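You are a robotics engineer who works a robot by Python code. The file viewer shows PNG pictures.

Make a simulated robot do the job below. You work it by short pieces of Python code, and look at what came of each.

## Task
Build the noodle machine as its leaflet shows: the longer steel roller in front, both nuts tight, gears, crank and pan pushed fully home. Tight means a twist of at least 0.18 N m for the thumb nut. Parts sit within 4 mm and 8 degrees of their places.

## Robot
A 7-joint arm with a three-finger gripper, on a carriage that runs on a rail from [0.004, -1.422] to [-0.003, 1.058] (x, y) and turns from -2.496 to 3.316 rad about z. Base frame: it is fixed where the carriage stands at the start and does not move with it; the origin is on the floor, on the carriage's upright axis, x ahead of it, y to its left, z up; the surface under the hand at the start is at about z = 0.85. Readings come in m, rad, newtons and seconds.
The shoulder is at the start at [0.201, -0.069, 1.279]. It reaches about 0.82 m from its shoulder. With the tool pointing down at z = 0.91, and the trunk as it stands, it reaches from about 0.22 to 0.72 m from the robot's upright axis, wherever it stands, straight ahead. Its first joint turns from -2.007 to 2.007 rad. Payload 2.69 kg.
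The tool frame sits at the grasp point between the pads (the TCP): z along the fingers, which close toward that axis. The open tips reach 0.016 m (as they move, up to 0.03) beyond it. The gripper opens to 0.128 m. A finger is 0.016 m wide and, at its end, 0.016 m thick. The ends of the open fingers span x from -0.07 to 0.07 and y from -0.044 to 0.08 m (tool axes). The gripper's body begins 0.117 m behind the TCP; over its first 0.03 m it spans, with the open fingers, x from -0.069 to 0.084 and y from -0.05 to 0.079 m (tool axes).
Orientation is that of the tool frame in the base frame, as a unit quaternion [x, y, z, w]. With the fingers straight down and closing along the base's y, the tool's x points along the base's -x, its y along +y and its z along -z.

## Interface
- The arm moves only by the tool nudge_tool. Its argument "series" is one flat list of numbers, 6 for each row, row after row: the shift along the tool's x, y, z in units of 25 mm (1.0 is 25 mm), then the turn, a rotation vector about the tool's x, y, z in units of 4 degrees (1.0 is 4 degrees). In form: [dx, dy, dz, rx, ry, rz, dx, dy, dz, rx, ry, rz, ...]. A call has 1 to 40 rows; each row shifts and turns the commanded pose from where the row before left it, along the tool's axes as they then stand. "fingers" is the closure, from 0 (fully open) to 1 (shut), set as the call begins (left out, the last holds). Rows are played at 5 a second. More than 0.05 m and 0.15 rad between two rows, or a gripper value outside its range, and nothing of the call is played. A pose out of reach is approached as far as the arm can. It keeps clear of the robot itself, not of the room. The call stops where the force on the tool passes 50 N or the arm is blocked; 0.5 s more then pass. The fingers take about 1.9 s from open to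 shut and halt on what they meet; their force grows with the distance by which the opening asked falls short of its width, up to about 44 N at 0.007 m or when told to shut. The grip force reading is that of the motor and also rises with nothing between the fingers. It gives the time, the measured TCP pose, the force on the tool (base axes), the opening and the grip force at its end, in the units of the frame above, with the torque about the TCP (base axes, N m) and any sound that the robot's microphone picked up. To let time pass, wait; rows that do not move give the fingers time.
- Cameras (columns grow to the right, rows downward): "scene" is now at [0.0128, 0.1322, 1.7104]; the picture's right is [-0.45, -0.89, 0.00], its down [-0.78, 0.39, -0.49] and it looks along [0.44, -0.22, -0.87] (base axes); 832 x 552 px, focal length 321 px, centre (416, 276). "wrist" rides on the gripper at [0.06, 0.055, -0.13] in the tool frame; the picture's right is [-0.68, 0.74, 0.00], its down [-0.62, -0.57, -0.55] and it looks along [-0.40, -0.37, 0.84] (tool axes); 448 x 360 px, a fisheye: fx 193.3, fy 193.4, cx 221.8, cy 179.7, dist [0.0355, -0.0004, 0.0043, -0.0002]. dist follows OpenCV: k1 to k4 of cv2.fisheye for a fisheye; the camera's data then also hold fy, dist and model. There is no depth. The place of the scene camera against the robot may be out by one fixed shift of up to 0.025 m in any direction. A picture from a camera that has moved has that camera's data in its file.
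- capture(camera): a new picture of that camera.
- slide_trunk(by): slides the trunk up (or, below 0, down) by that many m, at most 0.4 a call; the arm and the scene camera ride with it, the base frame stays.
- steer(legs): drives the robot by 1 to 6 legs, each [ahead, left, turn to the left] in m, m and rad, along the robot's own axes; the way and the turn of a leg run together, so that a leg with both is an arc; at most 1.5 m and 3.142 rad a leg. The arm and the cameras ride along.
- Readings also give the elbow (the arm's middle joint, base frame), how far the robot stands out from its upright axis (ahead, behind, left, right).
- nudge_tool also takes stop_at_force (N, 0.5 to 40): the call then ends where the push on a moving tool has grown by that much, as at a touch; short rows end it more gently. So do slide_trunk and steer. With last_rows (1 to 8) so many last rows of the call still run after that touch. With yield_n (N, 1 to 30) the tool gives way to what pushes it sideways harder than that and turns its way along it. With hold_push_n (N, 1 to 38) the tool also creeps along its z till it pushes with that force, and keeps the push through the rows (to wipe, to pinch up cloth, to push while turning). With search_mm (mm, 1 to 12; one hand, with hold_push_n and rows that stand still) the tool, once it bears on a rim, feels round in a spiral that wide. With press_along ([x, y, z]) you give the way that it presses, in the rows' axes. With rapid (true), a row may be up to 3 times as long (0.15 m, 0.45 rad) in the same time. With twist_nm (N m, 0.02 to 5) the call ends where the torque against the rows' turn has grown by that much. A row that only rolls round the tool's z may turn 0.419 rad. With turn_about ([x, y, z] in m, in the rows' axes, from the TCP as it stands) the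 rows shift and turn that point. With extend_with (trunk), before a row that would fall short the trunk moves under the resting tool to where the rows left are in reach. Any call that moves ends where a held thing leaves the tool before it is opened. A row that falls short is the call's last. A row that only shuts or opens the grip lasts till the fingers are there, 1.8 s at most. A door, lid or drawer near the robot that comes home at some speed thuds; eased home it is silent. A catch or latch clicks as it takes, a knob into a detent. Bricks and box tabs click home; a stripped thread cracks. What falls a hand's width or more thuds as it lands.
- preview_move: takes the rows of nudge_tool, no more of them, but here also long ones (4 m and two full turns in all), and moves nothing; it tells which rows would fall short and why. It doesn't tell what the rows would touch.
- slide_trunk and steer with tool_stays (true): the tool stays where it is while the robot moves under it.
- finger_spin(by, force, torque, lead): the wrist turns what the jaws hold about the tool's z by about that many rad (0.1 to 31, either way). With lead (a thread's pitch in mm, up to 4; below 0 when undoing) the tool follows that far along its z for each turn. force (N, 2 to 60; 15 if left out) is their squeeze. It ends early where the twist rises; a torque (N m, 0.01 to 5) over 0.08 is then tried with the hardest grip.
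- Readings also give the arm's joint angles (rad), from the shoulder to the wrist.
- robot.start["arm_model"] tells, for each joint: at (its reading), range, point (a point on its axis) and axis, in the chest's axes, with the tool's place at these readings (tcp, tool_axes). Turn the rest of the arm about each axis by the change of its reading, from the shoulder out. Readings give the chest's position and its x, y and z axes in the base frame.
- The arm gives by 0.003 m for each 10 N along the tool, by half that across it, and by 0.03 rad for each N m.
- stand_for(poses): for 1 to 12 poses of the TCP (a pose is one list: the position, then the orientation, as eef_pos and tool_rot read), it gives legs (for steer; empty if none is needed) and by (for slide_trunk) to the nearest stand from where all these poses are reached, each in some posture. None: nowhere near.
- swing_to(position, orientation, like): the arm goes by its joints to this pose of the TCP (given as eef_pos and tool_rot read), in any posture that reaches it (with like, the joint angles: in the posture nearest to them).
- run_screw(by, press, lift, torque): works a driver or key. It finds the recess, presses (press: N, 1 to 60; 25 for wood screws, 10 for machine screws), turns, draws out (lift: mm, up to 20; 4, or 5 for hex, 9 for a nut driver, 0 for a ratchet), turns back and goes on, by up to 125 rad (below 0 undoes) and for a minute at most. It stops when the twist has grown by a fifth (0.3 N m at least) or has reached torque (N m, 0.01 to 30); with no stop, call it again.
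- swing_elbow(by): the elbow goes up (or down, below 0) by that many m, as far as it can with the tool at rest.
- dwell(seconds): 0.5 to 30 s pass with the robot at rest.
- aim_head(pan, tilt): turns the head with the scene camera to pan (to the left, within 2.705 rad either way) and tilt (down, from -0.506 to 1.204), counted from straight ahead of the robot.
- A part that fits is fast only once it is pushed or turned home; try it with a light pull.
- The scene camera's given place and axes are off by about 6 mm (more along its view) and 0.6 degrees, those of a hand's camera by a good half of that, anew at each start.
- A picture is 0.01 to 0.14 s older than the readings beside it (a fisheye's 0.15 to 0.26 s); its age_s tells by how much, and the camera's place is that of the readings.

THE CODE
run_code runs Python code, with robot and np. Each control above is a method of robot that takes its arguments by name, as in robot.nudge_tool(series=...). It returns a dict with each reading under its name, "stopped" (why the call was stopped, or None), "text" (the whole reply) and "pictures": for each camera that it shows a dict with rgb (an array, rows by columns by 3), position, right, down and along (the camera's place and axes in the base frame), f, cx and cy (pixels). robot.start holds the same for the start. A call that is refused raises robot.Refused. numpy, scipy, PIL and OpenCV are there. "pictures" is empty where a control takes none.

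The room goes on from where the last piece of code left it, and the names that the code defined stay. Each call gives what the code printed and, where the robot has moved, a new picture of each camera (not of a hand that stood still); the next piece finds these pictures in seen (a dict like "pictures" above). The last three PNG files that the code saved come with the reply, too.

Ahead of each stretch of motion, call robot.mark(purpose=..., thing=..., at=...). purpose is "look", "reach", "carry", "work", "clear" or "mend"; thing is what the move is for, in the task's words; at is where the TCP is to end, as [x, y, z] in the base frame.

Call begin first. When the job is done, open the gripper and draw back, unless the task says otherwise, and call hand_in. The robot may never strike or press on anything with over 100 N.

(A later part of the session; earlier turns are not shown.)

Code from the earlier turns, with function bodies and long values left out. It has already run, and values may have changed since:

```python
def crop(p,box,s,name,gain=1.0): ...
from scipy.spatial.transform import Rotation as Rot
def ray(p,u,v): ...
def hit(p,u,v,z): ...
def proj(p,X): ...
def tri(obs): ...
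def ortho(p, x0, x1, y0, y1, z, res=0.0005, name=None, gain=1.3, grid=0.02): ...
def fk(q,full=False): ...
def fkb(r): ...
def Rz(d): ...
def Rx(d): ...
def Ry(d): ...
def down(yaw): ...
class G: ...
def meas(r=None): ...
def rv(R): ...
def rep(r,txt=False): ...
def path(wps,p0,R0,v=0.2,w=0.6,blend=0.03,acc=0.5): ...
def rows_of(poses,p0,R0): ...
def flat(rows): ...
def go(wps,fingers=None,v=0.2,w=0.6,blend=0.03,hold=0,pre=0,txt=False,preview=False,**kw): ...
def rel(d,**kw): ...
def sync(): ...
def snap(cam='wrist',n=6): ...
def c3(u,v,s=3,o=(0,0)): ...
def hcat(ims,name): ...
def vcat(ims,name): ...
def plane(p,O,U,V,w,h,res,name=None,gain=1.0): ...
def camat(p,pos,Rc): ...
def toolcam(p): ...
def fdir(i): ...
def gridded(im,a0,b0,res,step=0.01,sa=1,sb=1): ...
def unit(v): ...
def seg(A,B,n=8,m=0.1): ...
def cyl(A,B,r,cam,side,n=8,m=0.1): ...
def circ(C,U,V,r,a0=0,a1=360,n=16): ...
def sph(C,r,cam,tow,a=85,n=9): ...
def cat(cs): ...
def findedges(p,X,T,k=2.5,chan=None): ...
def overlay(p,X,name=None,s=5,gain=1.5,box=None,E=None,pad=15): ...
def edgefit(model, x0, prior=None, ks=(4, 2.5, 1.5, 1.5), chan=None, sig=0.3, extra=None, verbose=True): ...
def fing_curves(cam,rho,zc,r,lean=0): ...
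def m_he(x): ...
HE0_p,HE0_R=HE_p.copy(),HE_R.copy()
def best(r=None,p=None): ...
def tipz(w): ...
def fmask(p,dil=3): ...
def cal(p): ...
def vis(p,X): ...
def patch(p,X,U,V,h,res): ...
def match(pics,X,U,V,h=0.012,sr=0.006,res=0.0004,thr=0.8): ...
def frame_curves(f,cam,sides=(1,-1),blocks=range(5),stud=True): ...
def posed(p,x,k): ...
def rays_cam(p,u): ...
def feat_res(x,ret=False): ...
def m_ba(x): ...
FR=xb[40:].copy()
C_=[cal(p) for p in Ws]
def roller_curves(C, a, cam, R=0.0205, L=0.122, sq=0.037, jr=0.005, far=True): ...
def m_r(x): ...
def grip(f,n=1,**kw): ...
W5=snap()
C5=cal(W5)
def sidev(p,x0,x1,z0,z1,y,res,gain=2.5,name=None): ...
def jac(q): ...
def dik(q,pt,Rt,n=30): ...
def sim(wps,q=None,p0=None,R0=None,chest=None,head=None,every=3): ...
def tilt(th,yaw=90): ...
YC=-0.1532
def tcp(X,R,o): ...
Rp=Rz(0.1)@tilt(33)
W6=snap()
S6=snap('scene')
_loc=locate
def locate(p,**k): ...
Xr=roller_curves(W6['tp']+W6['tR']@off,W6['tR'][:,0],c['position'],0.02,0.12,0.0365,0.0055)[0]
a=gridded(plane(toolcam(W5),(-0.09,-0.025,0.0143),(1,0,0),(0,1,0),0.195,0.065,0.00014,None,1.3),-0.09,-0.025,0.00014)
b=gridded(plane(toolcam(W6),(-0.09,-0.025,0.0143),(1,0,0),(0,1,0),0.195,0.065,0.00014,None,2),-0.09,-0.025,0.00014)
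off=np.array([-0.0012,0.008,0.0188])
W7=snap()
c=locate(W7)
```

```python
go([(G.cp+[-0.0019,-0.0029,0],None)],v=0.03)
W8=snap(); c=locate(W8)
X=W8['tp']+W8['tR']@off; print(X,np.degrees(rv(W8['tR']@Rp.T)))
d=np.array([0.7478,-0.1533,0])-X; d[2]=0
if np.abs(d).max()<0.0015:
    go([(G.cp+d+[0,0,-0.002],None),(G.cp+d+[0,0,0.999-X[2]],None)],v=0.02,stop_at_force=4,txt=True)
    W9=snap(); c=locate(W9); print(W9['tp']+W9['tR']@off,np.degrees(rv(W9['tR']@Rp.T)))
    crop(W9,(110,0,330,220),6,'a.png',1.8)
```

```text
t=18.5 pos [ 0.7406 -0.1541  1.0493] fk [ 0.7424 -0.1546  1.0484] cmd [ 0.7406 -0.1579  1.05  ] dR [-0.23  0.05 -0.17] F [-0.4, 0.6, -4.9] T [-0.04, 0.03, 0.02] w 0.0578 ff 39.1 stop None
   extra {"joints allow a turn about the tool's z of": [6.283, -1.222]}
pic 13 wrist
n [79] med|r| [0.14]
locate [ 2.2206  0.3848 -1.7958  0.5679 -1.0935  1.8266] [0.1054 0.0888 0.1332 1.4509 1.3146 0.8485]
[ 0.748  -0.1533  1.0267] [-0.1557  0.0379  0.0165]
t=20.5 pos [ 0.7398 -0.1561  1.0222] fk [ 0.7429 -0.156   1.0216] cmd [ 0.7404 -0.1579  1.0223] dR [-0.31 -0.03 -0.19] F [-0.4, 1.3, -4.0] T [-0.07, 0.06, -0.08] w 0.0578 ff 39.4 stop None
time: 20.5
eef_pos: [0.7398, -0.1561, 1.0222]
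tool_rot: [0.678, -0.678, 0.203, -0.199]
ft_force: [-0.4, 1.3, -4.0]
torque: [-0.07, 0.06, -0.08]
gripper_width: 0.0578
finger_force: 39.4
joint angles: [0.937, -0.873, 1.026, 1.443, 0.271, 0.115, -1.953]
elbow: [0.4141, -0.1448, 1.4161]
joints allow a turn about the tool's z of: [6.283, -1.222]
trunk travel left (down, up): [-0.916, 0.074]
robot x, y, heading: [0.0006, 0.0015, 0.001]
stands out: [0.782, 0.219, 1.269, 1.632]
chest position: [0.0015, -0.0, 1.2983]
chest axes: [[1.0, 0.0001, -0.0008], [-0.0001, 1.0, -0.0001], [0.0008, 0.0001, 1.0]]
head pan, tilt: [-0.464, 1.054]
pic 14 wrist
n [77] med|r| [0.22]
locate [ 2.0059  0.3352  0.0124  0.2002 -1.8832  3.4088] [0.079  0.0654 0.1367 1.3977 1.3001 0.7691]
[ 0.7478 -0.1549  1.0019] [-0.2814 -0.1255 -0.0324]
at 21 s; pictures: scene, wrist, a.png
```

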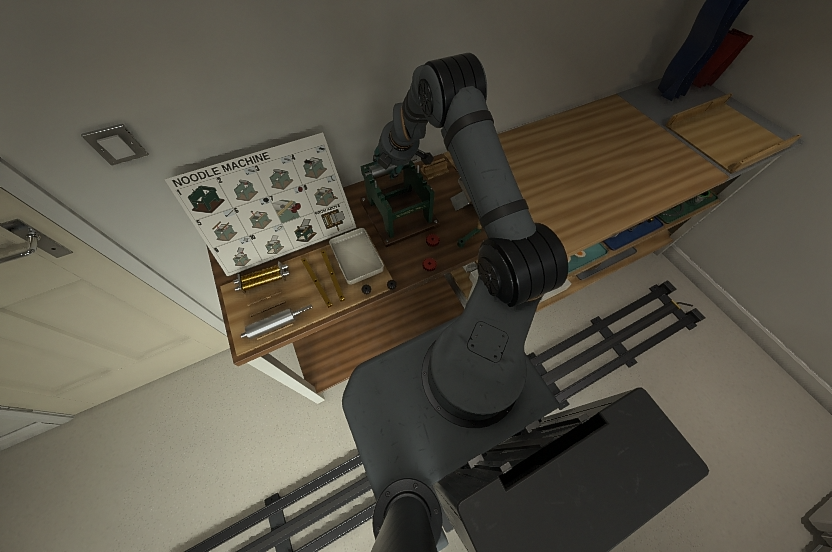

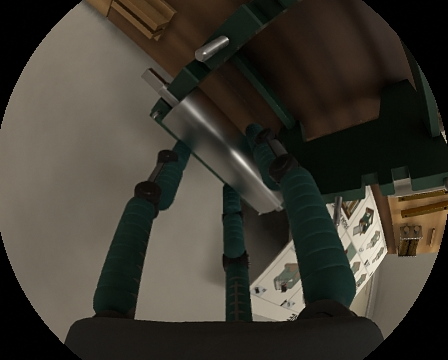

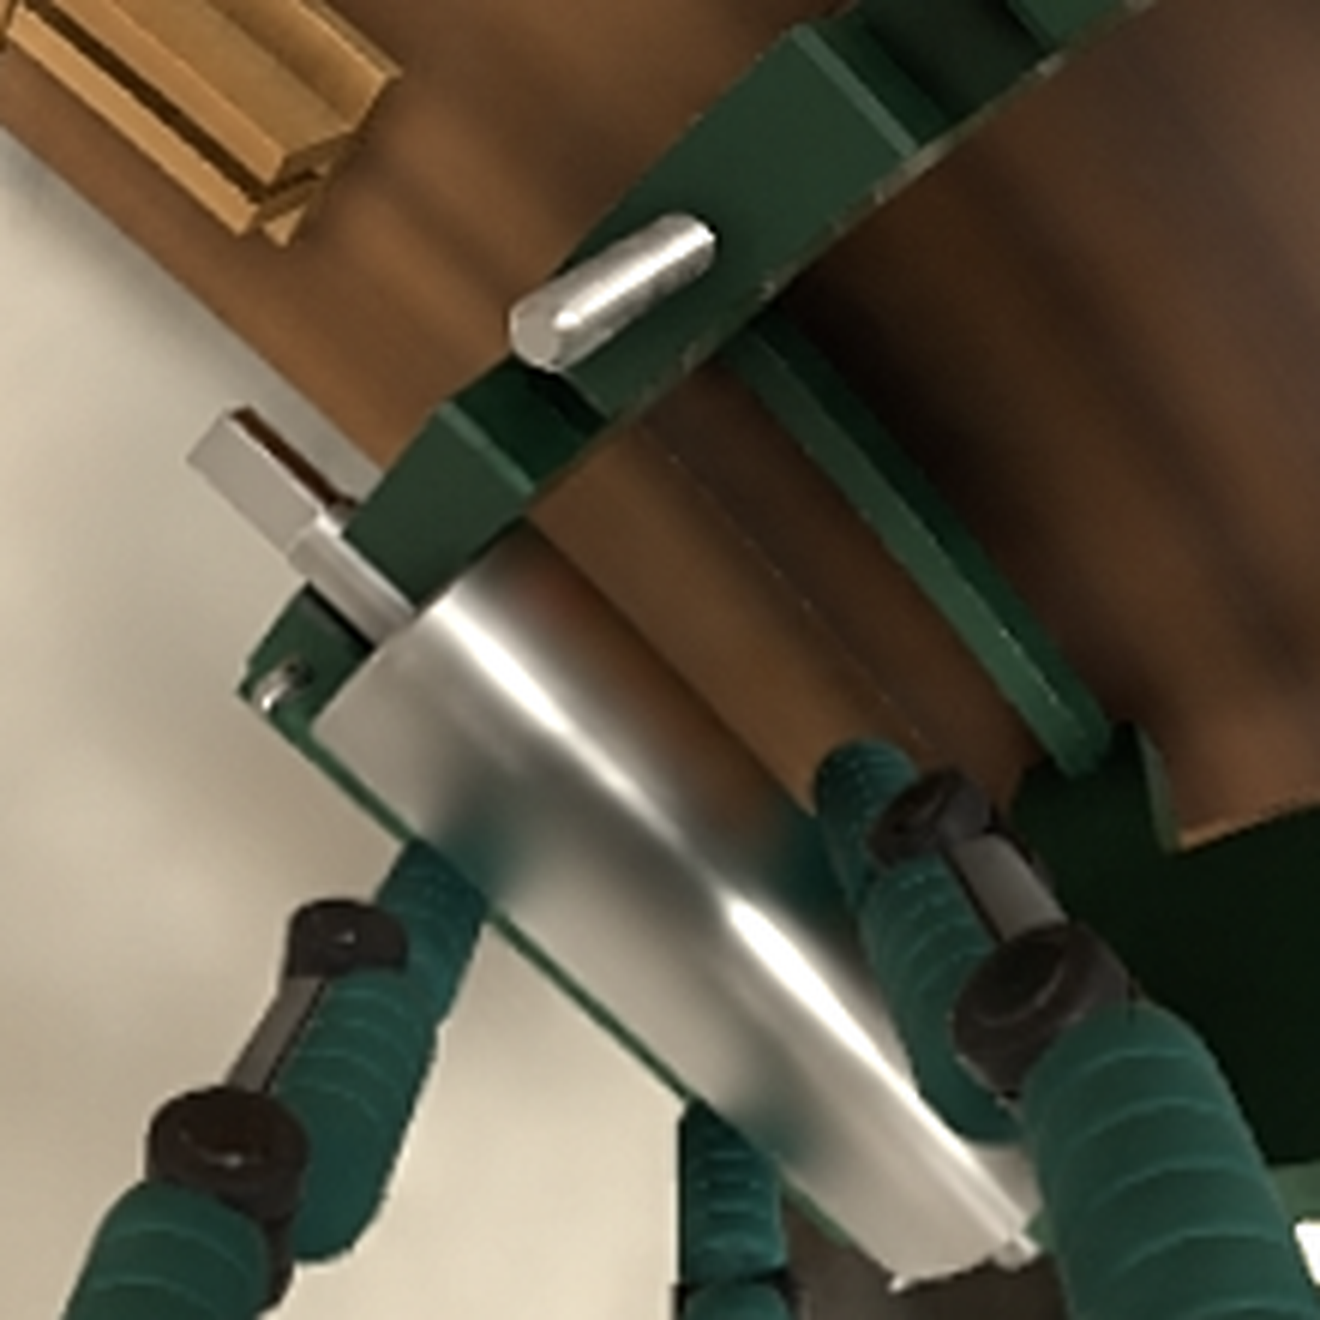

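```python
go([(G.cp+[0,0.0012,-0.0075],None)],v=0.012,stop_at_force=6,hold=2)
W9=snap(); c=locate(W9,blocks=[0,1,2,3]); print(W9['tp']+W9['tR']@off,np.degrees(rv(W9['tR']@Rp.T)))
crop(W9,(110,0,330,220),6,'a.png',1.8)
a=ortho(C_[4],0.43,0.495,0.205,0.42,0.8785,0.00015,None,1.3,0.01);b=ortho(C5,0.43,0.495,0.205,0.42,0.8785,0.00015,None,1.3,0.01);d=ortho(C_[3],0.43,0.495,0.205,0.42,0.8785,0.00015,None,1.3,0.01)
vcat([a,b,d],'b.png')
```

```text
t=21.8 pos [ 0.7398 -0.156   1.0218] fk [ 0.7419 -0.157   1.0199] cmd [ 0.7404 -0.1567  1.0148] dR [-0.6  -0.2  -0.36] F [0.1, 0.9, -1.7] T [-0.18, 0.05, -0.07] w 0.0578 ff 39.1 stop stopped in row 4: the force on the tool changed by as much as was asked; the commanded pose now lies on the row's line, as far along as the tool got
   extra {"joints allow a turn about the tool's z of": [6.283, -1.222], 'stopped in row 4': "the force on the tool changed by as much as was asked; the commanded pose now lies on the row's line, as far along as the tool got"}
pic 15 wrist
n [72] med|r| [0.18]
locate [ 2.4303  0.7712 -1.0176  0.3739 -1.6901  3.4258] [0.0788 0.061  0.1222 1.3113 1.2776 0.7742]
[ 0.7478 -0.1549  0.9996] [-0.5718 -0.3018 -0.1228]
at 22 s; pictures: scene, wrist, a.png, b.png
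```

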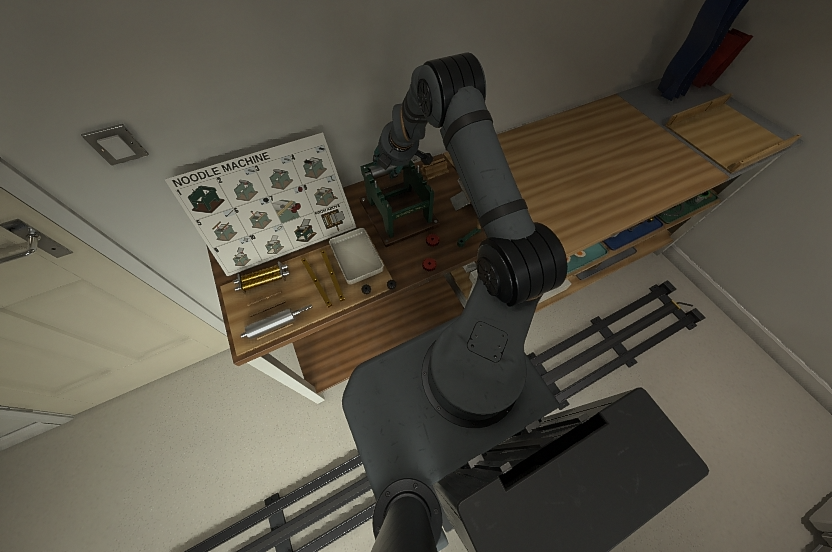

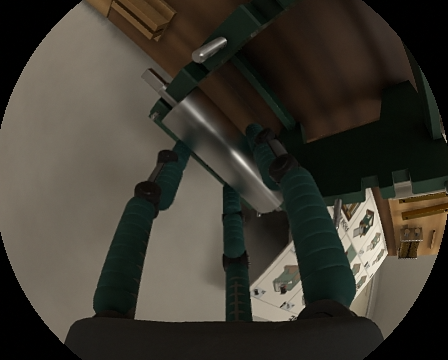

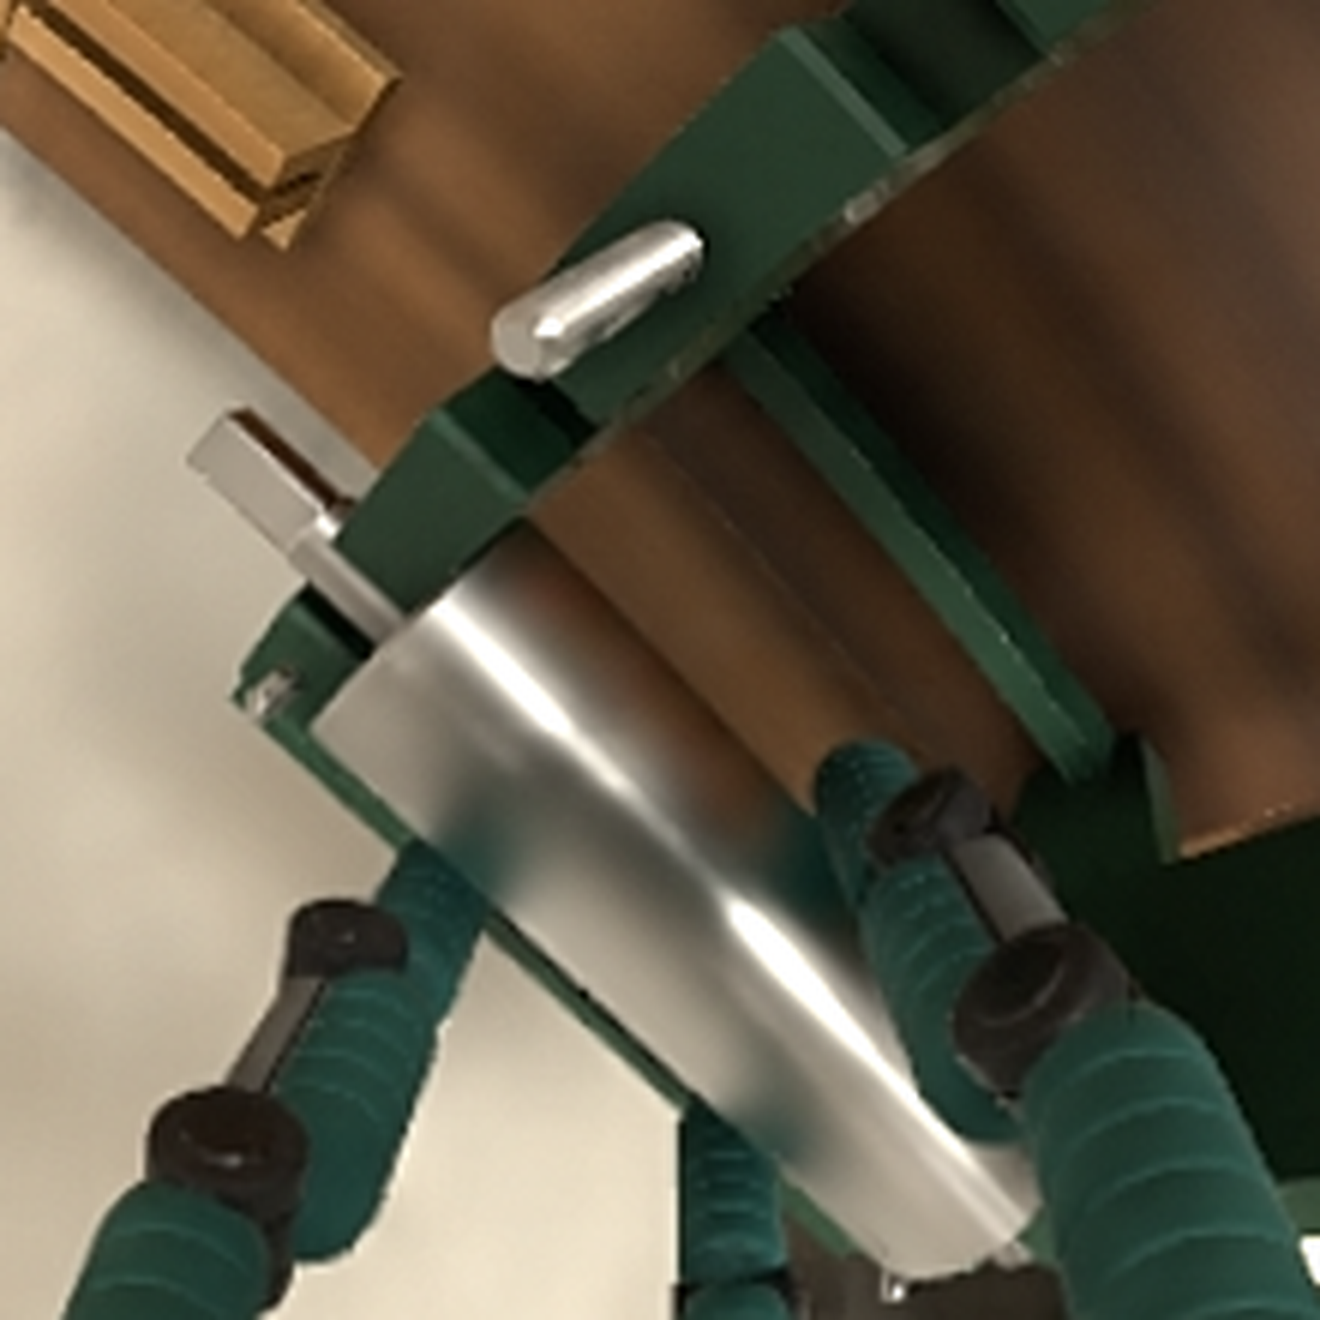

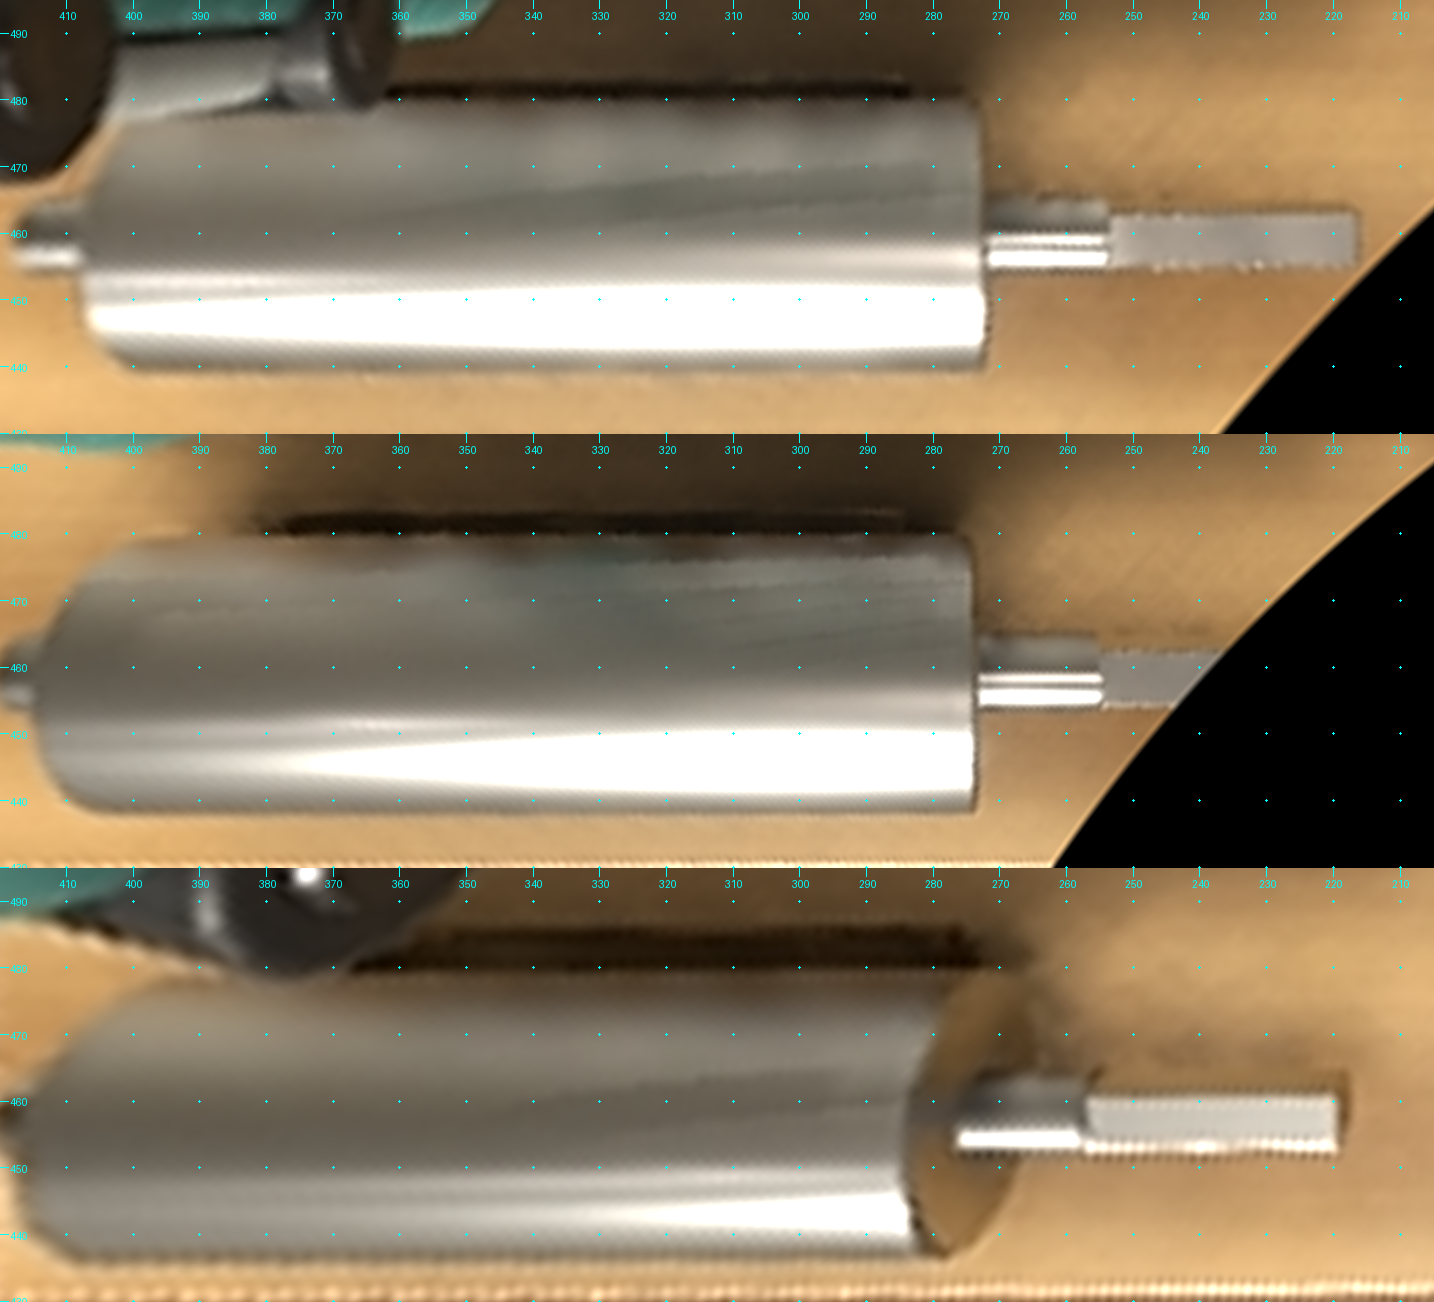

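```python
G.cp=best()[0]+[-0.001,0.001,0]
z=Rp[:,2]
robot.mark(purpose='clear',thing='shorter steel roller',at=list(G.cp-z*0.06))
grip(0.4,1)
robot.mark(purpose='reach',thing='longer steel roller',at=[0.4685,0.3355,0.897])
go([(G.cp-z*0.085,Rp),((0.62,0.0,1.09),tilt(20)),((0.475,0.32,1.0),down(90)),((0.4685,0.3355,0.945),down(90))],blend=0.04)
W10=snap(); S10=snap('scene'); C10=cal(W10); print(W10['tp'],np.degrees(rv(W10['tR']@G.cR.T)))
a=ortho(C10,0.43,0.495,0.205,0.42,0.8785,0.00015,'b.png',1.3,0.01)
crop(S10,(345,130,455,230),11,'a.png',2.2)
```

```text
t=22.5 pos [ 0.7406 -0.1546  1.0223] fk [ 0.7414 -0.1563  1.0201] cmd [ 0.741  -0.1557  1.0204] dR [ 0.02 -0.05 -0.18] F [0.2, 0.2, 0.4] T [-0.02, 0.01, 0.03] w 0.0762 ff 0.0 stop None
   extra {'mean force': [-0.26, -0.02, -0.37], "joints allow a turn about the tool's z of": [6.283, -1.222]}
t=26.7 pos [0.4685 0.3353 0.9446] fk [0.469  0.3348 0.9421] cmd [0.4685 0.3355 0.945 ] dR [-0.08  0.24  0.16] F [-0.9, -0.5, 0.2] T [-0.01, -0.05, -0.01] w 0.0762 ff 0.0 stop None
   extra {"joints allow a turn about the tool's z of": [4.189, -2.094]}
pic 16 wrist
pic 17 scene
[0.4694 0.3349 0.9427] [-0.1082  0.2093  0.151 ]
at 27 s; pictures: scene, wrist, b.png, a.png
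```

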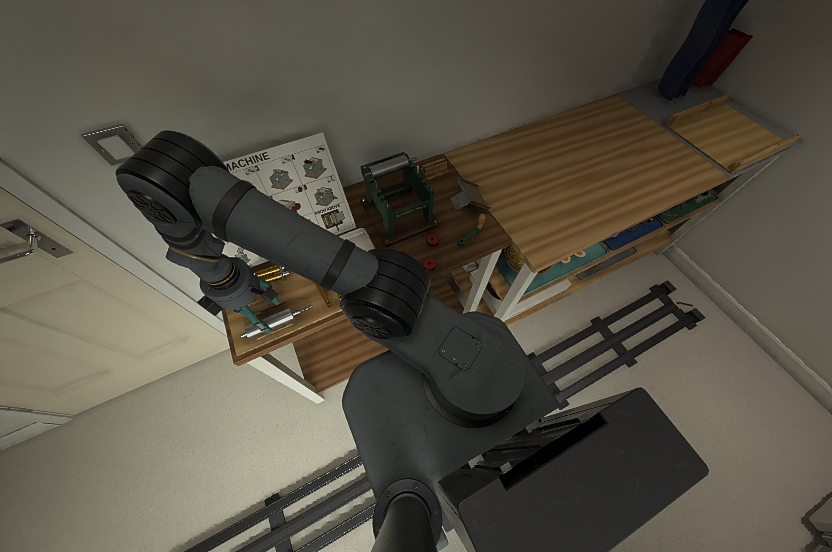

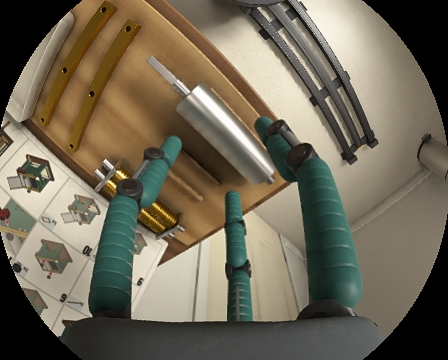

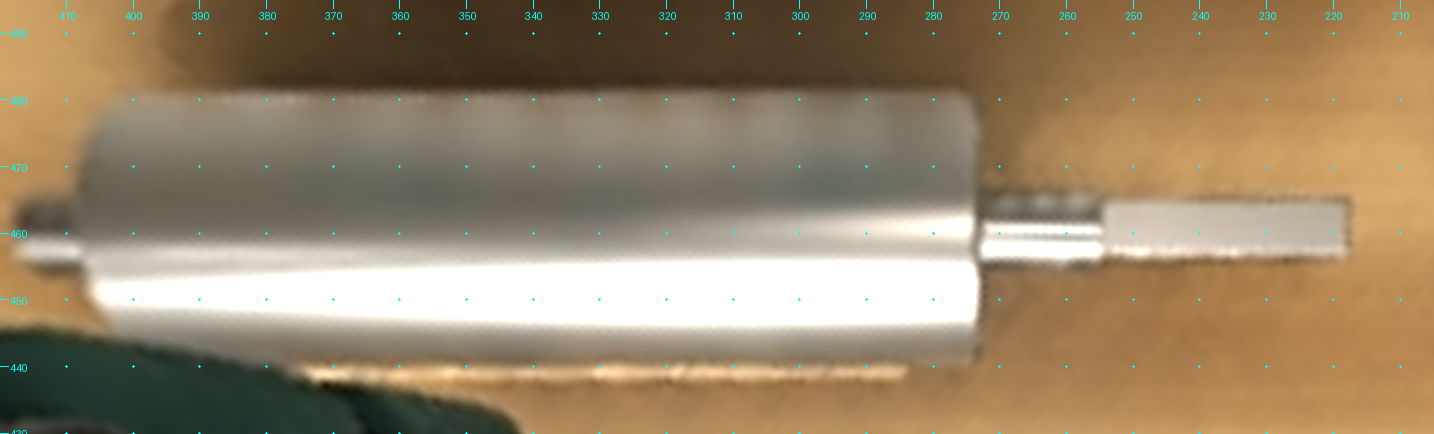

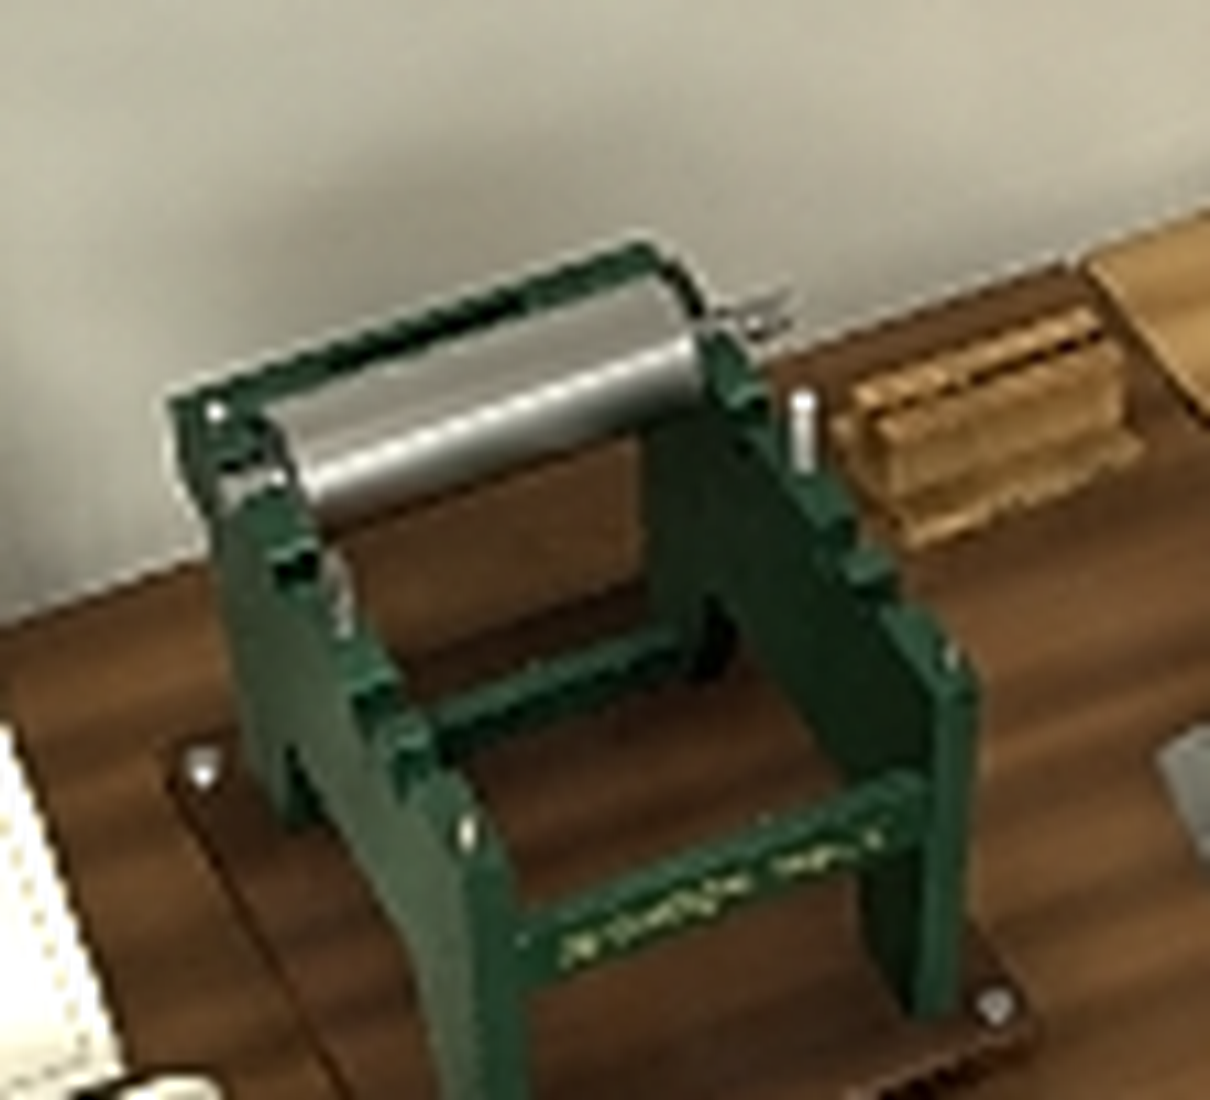

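```python
rel([0,0,-0.0462],v=0.08); grip(1.0,2)
print(np.unique(np.array([l['chest position']+[l['chest axes'][0][2],l['chest axes'][1][2],l['trunk travel left (down, up)'][0]] for l in G.log]),axis=0))
G.chest=np.array([0,0,1.2995]); G.H=np.eye(3)
def fkb(r):
    p,R=fk(r['joint angles']); return G.H@p+G.chest,G.H@R
def best(r=None,p=None):
    r=r or G.r
    pe,Re=meas(r); pf,Rf=fkb(r); Rf=Rot.from_matrix(Rf).as_matrix()
    ps=[pf,pe];Rs=[Rf,Re];w=[0.55,0.22]
    if p is not None:
        Rc=Rot.from_matrix(np.array([p['right'],p['down'],p['along']]).T@HE0_R.T).as_matrix(); ps.append(p['position']-Rf@HE0_p);Rs.append(Rc);w.append(0.22)
    return np.average(ps,0,w),Rot.from_matrix(np.array(Rs)).mean().as_matrix()
print(np.array([meas(l)[0]-fkb(l)[0] for l in G.log])*1000)
W11=snap()
def toolview(p,x0,x1,y0,y1,z,res,gain=1.3,name=None):
    im=gridded(plane(toolcam(p),(x0,y0,z),(1,0,0),(0,1,0),x1-x0,y1-y0,res,None,gain),x0,y0,res)
    if name: im.save(name)
    return im
vcat([toolview(W5,-0.09,0.125,-0.025,0.04,0.0188,0.00015),toolview(W11,-0.09,0.125,-0.025,0.04,0.0188,0.00015)],'a.png')
Rq=Rz(0.1)@tilt(56)
for ya,yb in [(0.04,0.0),(0.02,-0.03),(0.06,0.02)]:
    w2=[(G.cp+[0,0,0.07],down(90)),((0.60,ya,1.06),tilt(15)),((0.68,yb,1.095),tilt(50)),(tcp((0.702,YC,1.085),Rq,off),Rq),(tcp((0.704,YC,1.033),Rq,off),Rq)]
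    print(ya,yb); sim(w2,every=2)
```

```text
t=28.0 pos [0.4672 0.3344 0.8977] fk [0.4677 0.334  0.8962] cmd [0.4685 0.3355 0.8988] dR [-0.08  0.24  0.16] F [0.2, -0.8, 0.5] T [0.03, -0.04, 0.07] w 0.0762 ff 0.1 stop None
   extra {"joints allow a turn about the tool's z of": [4.189, -2.094]}
t=29.1 pos [0.469  0.3347 0.8982] fk [0.4702 0.3341 0.8972] cmd [0.4685 0.3355 0.8988] dR [ 0.16 -0.16  0.16] F [2.4, 2.1, 0.4] T [0.04, -0.03, -0.02] w 0.0578 ff 41.3 stop None
   extra {'mean force': [1.67, 0.35, 0.17], "joints allow a turn about the tool's z of": [4.189, -2.094]}
[[-0.0013  0.0002  1.2989  0.0003 -0.0001 -0.916 ]
 [-0.0011 -0.0006  1.2999  0.0009  0.0003 -0.916 ]
 [-0.0011 -0.0001  1.2989  0.0001  0.0001 -0.916 ]
 [-0.0011  0.0001  1.2989  0.0001 -0.0001 -0.916 ]
 [-0.001  -0.0004  1.2996  0.0007  0.0002 -0.916 ]
 [-0.001   0.      1.2989  0.      0.     -0.916 ]
 [-0.0009 -0.0001  1.2989 -0.0001  0.0001 -0.916 ]
 [-0.0009  0.0002  1.2989 -0.0001 -0.0001 -0.916 ]
 [ 0.0006 -0.0004  1.2977  0.0001  0.0001 -0.916 ]
 [ 0.0008 -0.0004  1.2977 -0.0001  0.0001 -0.916 ]
 [ 0.0008 -0.0003  1.2977 -0.0001  0.     -0.916 ]
 [ 0.0008 -0.0001  1.2977 -0.0001 -0.0001 -0.916 ]
 [ 0.0011 -0.0005  1.2983 -0.0005  0.0003 -0.916 ]
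 [ 0.0011 -0.0002  1.2977 -0.0003 -0.0001 -0.916 ]
 [ 0.0013 -0.0004  1.2983 -0.0006  0.0002 -0.916 ]
 [ 0.0015 -0.      1.2983 -0.0008 -0.0001 -0.916 ]]
[[-0.226  -1.5316 -1.0007]
 [ 0.9195 -0.7461 -0.5865]
 [ 0.7852  0.5548 -0.5719]
 [-1.2085  1.3172  0.4536]
 [ 0.0335 -0.9462 -1.5148]
 [-0.0313  0.6942 -0.9022]
 [-0.2114  0.8949 -0.6547]
 [-1.0869  0.5414 -0.7242]
 [-1.0989 -0.1472 -0.7981]
 [ 0.0381 -0.9928 -2.6359]
 [-0.7914  0.0559 -0.6779]
 [-1.8297 -0.0893 -1.2066]
 [-1.3399  0.6417  0.0094]
 [-0.0158  1.5377  0.3443]
 [ 0.1709  0.1367  0.7651]
 [ 0.2738  0.0883 -0.3394]
 [-0.2454  0.3184 -0.9368]]
pic 18 wrist
0.04 0.0
0 [0.468 0.336 0.908] [-0.5  -0.27  1.09  1.75 -0.09  0.36 -0.89] 0.0000
2 [0.473 0.325 0.967] [-0.48 -0.27  0.9   1.84 -0.13  0.46 -0.92] 0.0000
4 [0.502 0.261 0.992] [-0.39 -0.24  0.78  2.   -0.22  0.36 -0.91] 0.0000
6 [0.532 0.192 1.013] [-0.28 -0.2   0.68  2.11 -0.32  0.28 -0.92] 0.0000
8 [0.563 0.124 1.034] [-0.16 -0.16  0.61  2.16 -0.36  0.24 -1.02] 0.0000
10 [0.593 0.056 1.055] [ 0.   -0.18  0.55  2.15 -0.29  0.22 -1.21] 0.0000
12 [0.624 0.028 1.07 ] [-0.36  0.45  0.54  2.22 -0.56 -0.08 -1.05] 0.0000
14 [0.655 0.013 1.084] [-0.64  0.92  0.62  2.2  -0.37 -0.43 -1.22] 0.0000
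16 [ 0.68  -0.015  1.095] [-0.67  1.06  0.71  2.19 -0.29 -0.77 -1.23] 0.0000
18 [ 0.686 -0.091  1.099] [-0.5   1.07  0.75  2.15 -0.47 -0.86 -1.15] 0.0000
20 [ 0.691 -0.153  1.087] [-0.37  1.06  0.85  2.06 -0.58 -0.94 -1.11] 0.0000
22 [ 0.693 -0.154  1.05 ] [-0.38  1.07  0.97  2.   -0.52 -1.   -1.16] 0.0000
0.02 -0.03
0 [0.468 0.336 0.908] [-0.5  -0.27  1.09  1.74 -0.09  0.36 -0.89] 0.0000
2 [0.472 0.326 0.966] [-0.48 -0.27  0.9   1.84 -0.13  0.46 -0.92] 0.0000
4 [0.499 0.262 0.99 ] [-0.39 -0.25  0.79  2.   -0.21  0.36 -0.91] 0.0000
6 [0.528 0.194 1.01 ] [-0.28 -0.2   0.69  2.11 -0.3   0.27 -0.93] 0.0000
8 [0.556 0.125 1.03 ] [-0.16 -0.17  0.62  2.17 -0.35  0.23 -1.02] 0.0000
10 [0.585 0.056 1.049] [ 0.   -0.19  0.56  2.17 -0.28  0.21 -1.22] 0.0000
12 [0.614 0.011 1.066] [-0.03  0.    0.52  2.23 -0.39  0.03 -1.17] 0.0000
14 [ 0.644 -0.008  1.079] [-0.35  0.57  0.56  2.28 -0.31 -0.36 -1.27] 0.0000
16 [ 0.674 -0.028  1.092] [-0.39  0.71  0.65  2.32 -0.19 -0.77 -1.28] 0.0000
18 [ 0.686 -0.093  1.099] [-0.26  0.75  0.71  2.29 -0.31 -0.93 -1.23] 0.0000
20 [ 0.691 -0.153  1.086] [-0.13  0.76  0.82  2.19 -0.42 -1.02 -1.2 ] 0.0000
22 [ 0.693 -0.154  1.05 ] [-0.14  0.77  0.95  2.14 -0.36 -1.09 -1.23] 0.0000
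0.06 0.02
0 [0.468 0.336 0.908] [-0.5  -0.27  1.09  1.75 -0.09  0.36 -0.89] 0.0000
2 [0.473 0.325 0.968] [-0.48 -0.27  0.9   1.84 -0.13  0.46 -0.92] 0.0000
4 [0.504 0.262 0.993] [-0.39 -0.24  0.78  1.99 -0.23  0.36 -0.91] 0.0000
6 [0.536 0.194 1.016] [-0.28 -0.2   0.68  2.1  -0.33  0.29 -0.92] 0.0000
8 [0.568 0.126 1.038] [-0.16 -0.16  0.6   2.14 -0.36  0.25 -1.02] 0.0000
10 [0.6   0.064 1.059] [-0.04 -0.15  0.55  2.16 -0.36  0.2  -1.13] 0.0000
12 [0.631 0.044 1.074] [-0.62  0.77  0.58  2.15 -0.66 -0.13 -0.98] 0.0000
14 [0.662 0.029 1.087] [-0.91  1.2   0.69  2.06 -0.44 -0.43 -1.16] 0.0000
16 [ 0.682 -0.012  1.096] [-0.9   1.32  0.77  2.04 -0.42 -0.69 -1.15] 0.0000
18 [ 0.687 -0.09   1.1  ] [-0.72  1.32  0.8   2.   -0.62 -0.79 -1.06] 0.0000
20 [ 0.691 -0.153  1.087] [-0.57  1.3   0.89  1.91 -0.73 -0.87 -1.  ] 0.0000
22 [ 0.693 -0.154  1.05 ] [-0.58  1.31  1.01  1.85 -0.66 -0.91 -1.06] 0.0000
at 29 s; pictures: scene, wrist, a.png
```

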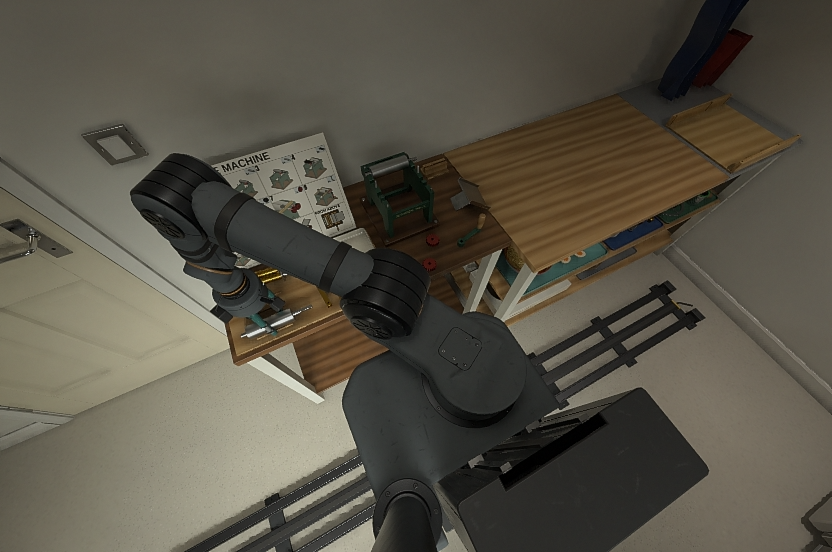

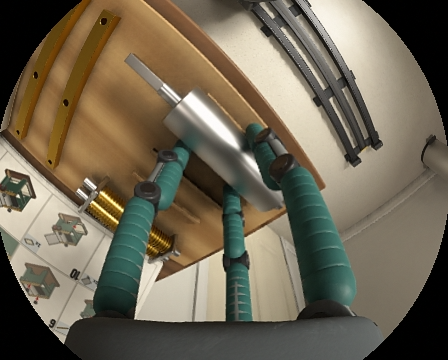

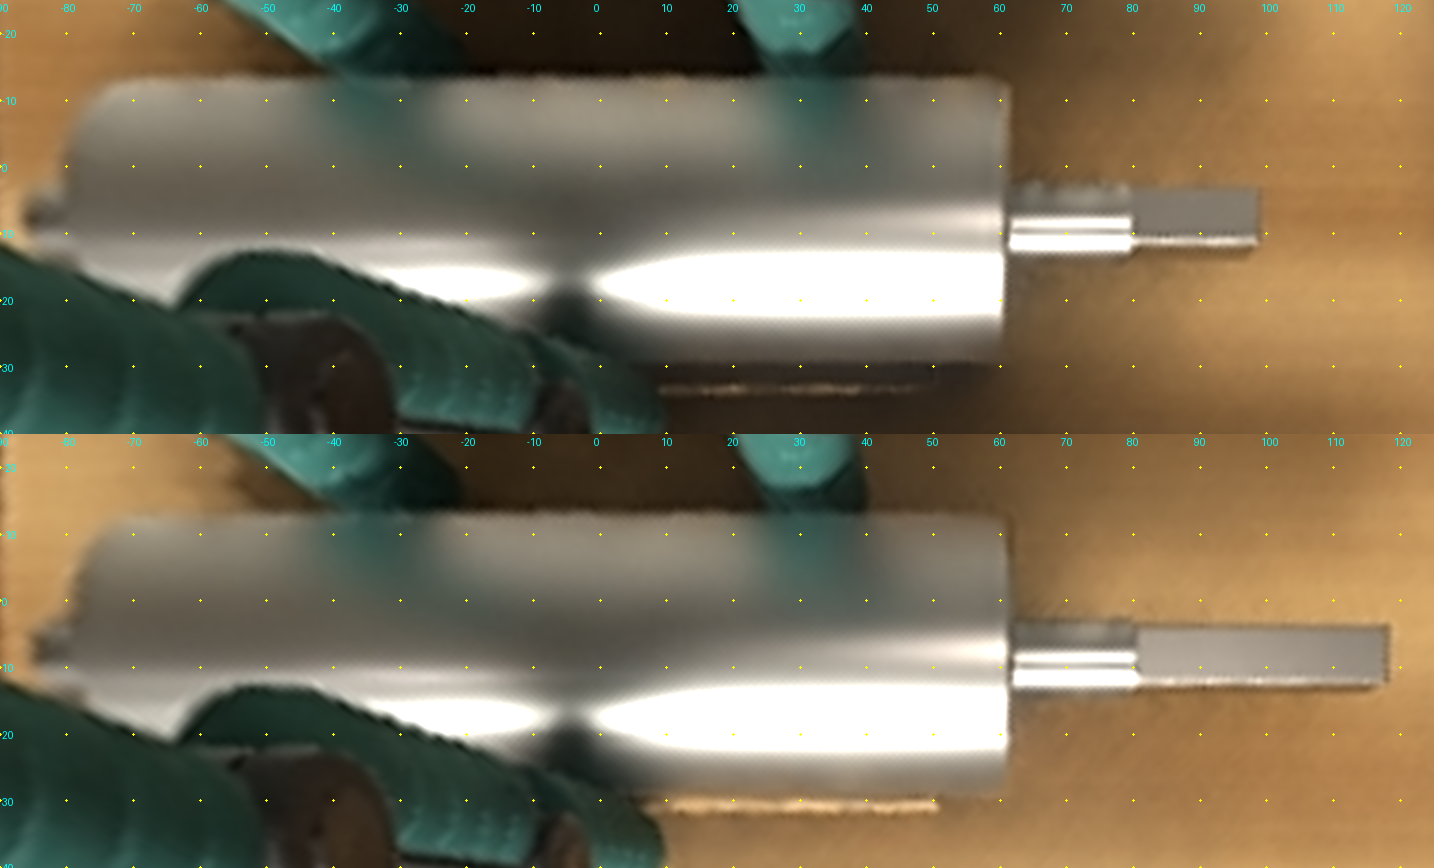

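```python
G.chest=np.array([-0.0002,0,1.2989])
def fkb(r):
    p,R=fk(r['joint angles']); C=Rot.from_matrix(np.array(r['chest axes']).T).as_matrix(); return C@p+G.chest,C@R
off=np.array([-0.0008,0.008,0.0198])
G.cp=best()[0]
w2=[(G.cp+[0,0,0.07],down(90)),((0.60,0.01,1.085),tilt(15)),((0.68,-0.04,1.10),tilt(50)),(tcp((0.701,YC,1.085),Rq,off),Rq),(tcp((0.703,YC-0.0005,1.038),Rq,off),Rq)]
go(w2,blend=0.04,v=0.16,w=0.45,preview=True)
robot.mark(purpose='carry',thing='longer steel roller',at=list(tcp((0.706,YC,0.999),Rq,off)))
go(w2,blend=0.04,v=0.16,w=0.45,txt=True)
W12=snap(); c=locate(W12,ks=(6,4,2,1.3),ps=0.002,rs=0.003,blocks=[0,1,2,3]); print(W12['tp']+W12['tR']@off,np.degrees(rv(W12['tR']@Rq.T)))
overlay(c,frame_curves(FR,c['position'])[0],'a.png',3,1.6,box=(0,0,448,360))
```

```text
28 every row is in reach
t=35.2 pos [ 0.6921 -0.1533  1.0562] fk [ 0.6903 -0.154   1.0557] cmd [ 0.6911 -0.1545  1.0557] dR [-0.04  0.01 -0.03] F [0.0, -0.2, -5.5] T [0.02, 0.08, 0.0] w 0.0578 ff 40.5 stop None
time: 35.2
eef_pos: [0.6921, -0.1533, 1.0562]
tool_rot: [0.625, -0.624, 0.332, -0.332]
ft_force: [0.0, -0.2, -5.5]
torque: [0.02, 0.08, 0.0]
gripper_width: 0.0578
finger_force: 40.5
joint angles: [0.096, 0.426, 0.913, 2.246, -0.201, -1.162, -1.264]
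elbow: [0.4301, -0.141, 1.4468]
joints allow a turn about the tool's z of: [4.189, -1.745]
trunk travel left (down, up): [-0.916, 0.074]
robot x, y, heading: [0.0006, 0.0015, 0.001]
stands out: [0.732, 0.219, 1.269, 1.632]
chest position: [0.0011, -0.0006, 1.2982]
chest axes: [[1.0, 0.0, -0.0004], [0.0, 1.0, 0.0003], [0.0004, -0.0003, 1.0]]
head pan, tilt: [-0.464, 1.054]
pic 19 wrist
n [77] med|r| [0.21]
locate [ 3.8517  1.0778 -1.3617 -0.6194 -1.1542  0.8258] [0.1335 0.0859 0.1081 1.4213 1.5139 1.1933]
[ 0.7066 -0.1521  1.0373] [-0.0239  0.0402  0.0698]
at 35 s; pictures: scene, wrist, a.png
```

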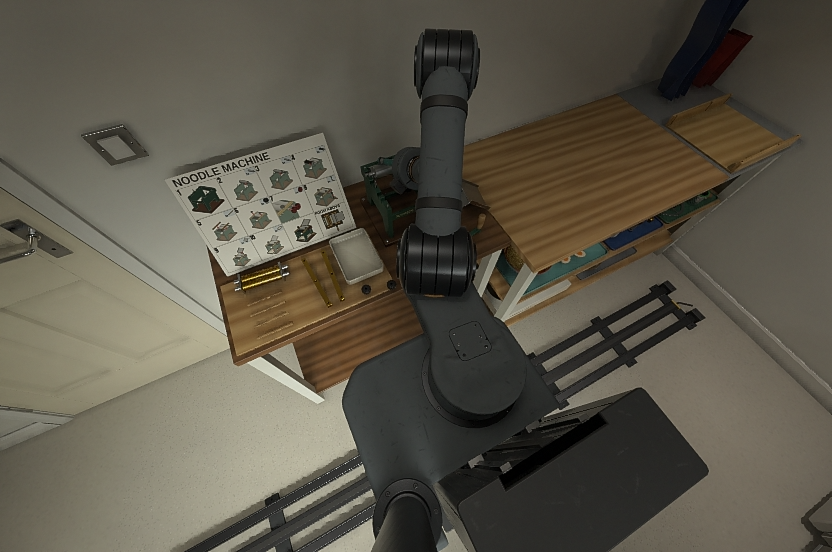

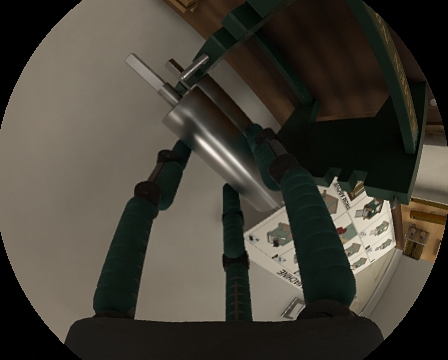

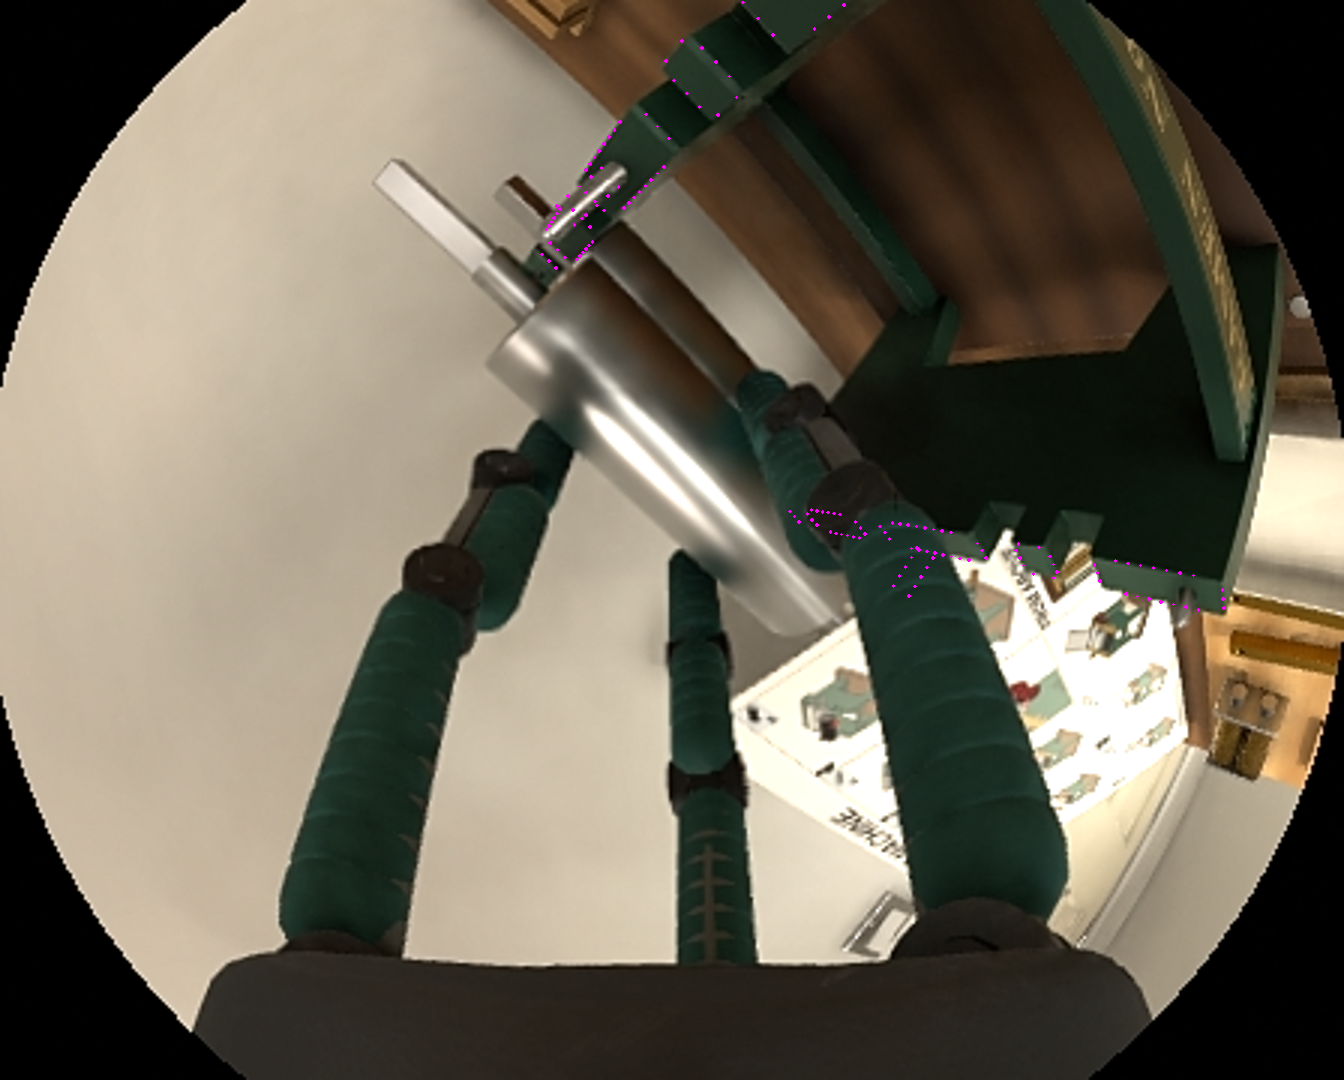

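```python
d=np.array([-0.0006,-0.001,0])
go([(G.cp+d+[0,0,-0.005],None),(G.cp+d+[0,0,-0.028],None)],v=0.025,stop_at_force=4)
W13=snap(); c=locate(W13,ks=(6,4,2,1.3),ps=0.002,rs=0.003,blocks=[0,1,2]); print(W13['tp']+W13['tR']@off,np.degrees(rv(W13['tR']@Rq.T)))
overlay(c,frame_curves(FR,c['position'])[0],'a.png',3,1.6,box=(0,0,448,360))
```

```text
t=37.0 pos [ 0.6903 -0.154   1.0293] fk [ 0.69   -0.1539  1.0291] cmd [ 0.6905 -0.1555  1.0277] dR [-0.04  0.01 -0.03] F [0.4, 0.2, -5.2] T [-0.02, 0.07, 0.02] w 0.0578 ff 40.7 stop None
   extra {"joints allow a turn about the tool's z of": [4.189, -1.745]}
pic 20 wrist
n [59] med|r| [0.17]
locate [ 3.7771 -0.8303 -2.4092  1.2102  2.7378  1.7335] [0.1264 0.065  0.1404 1.1097 1.9115 0.9233]
[ 0.7057 -0.1541  1.0092] [0.1034 0.2553 0.1428]
at 37 s; pictures: scene, wrist, a.png
```

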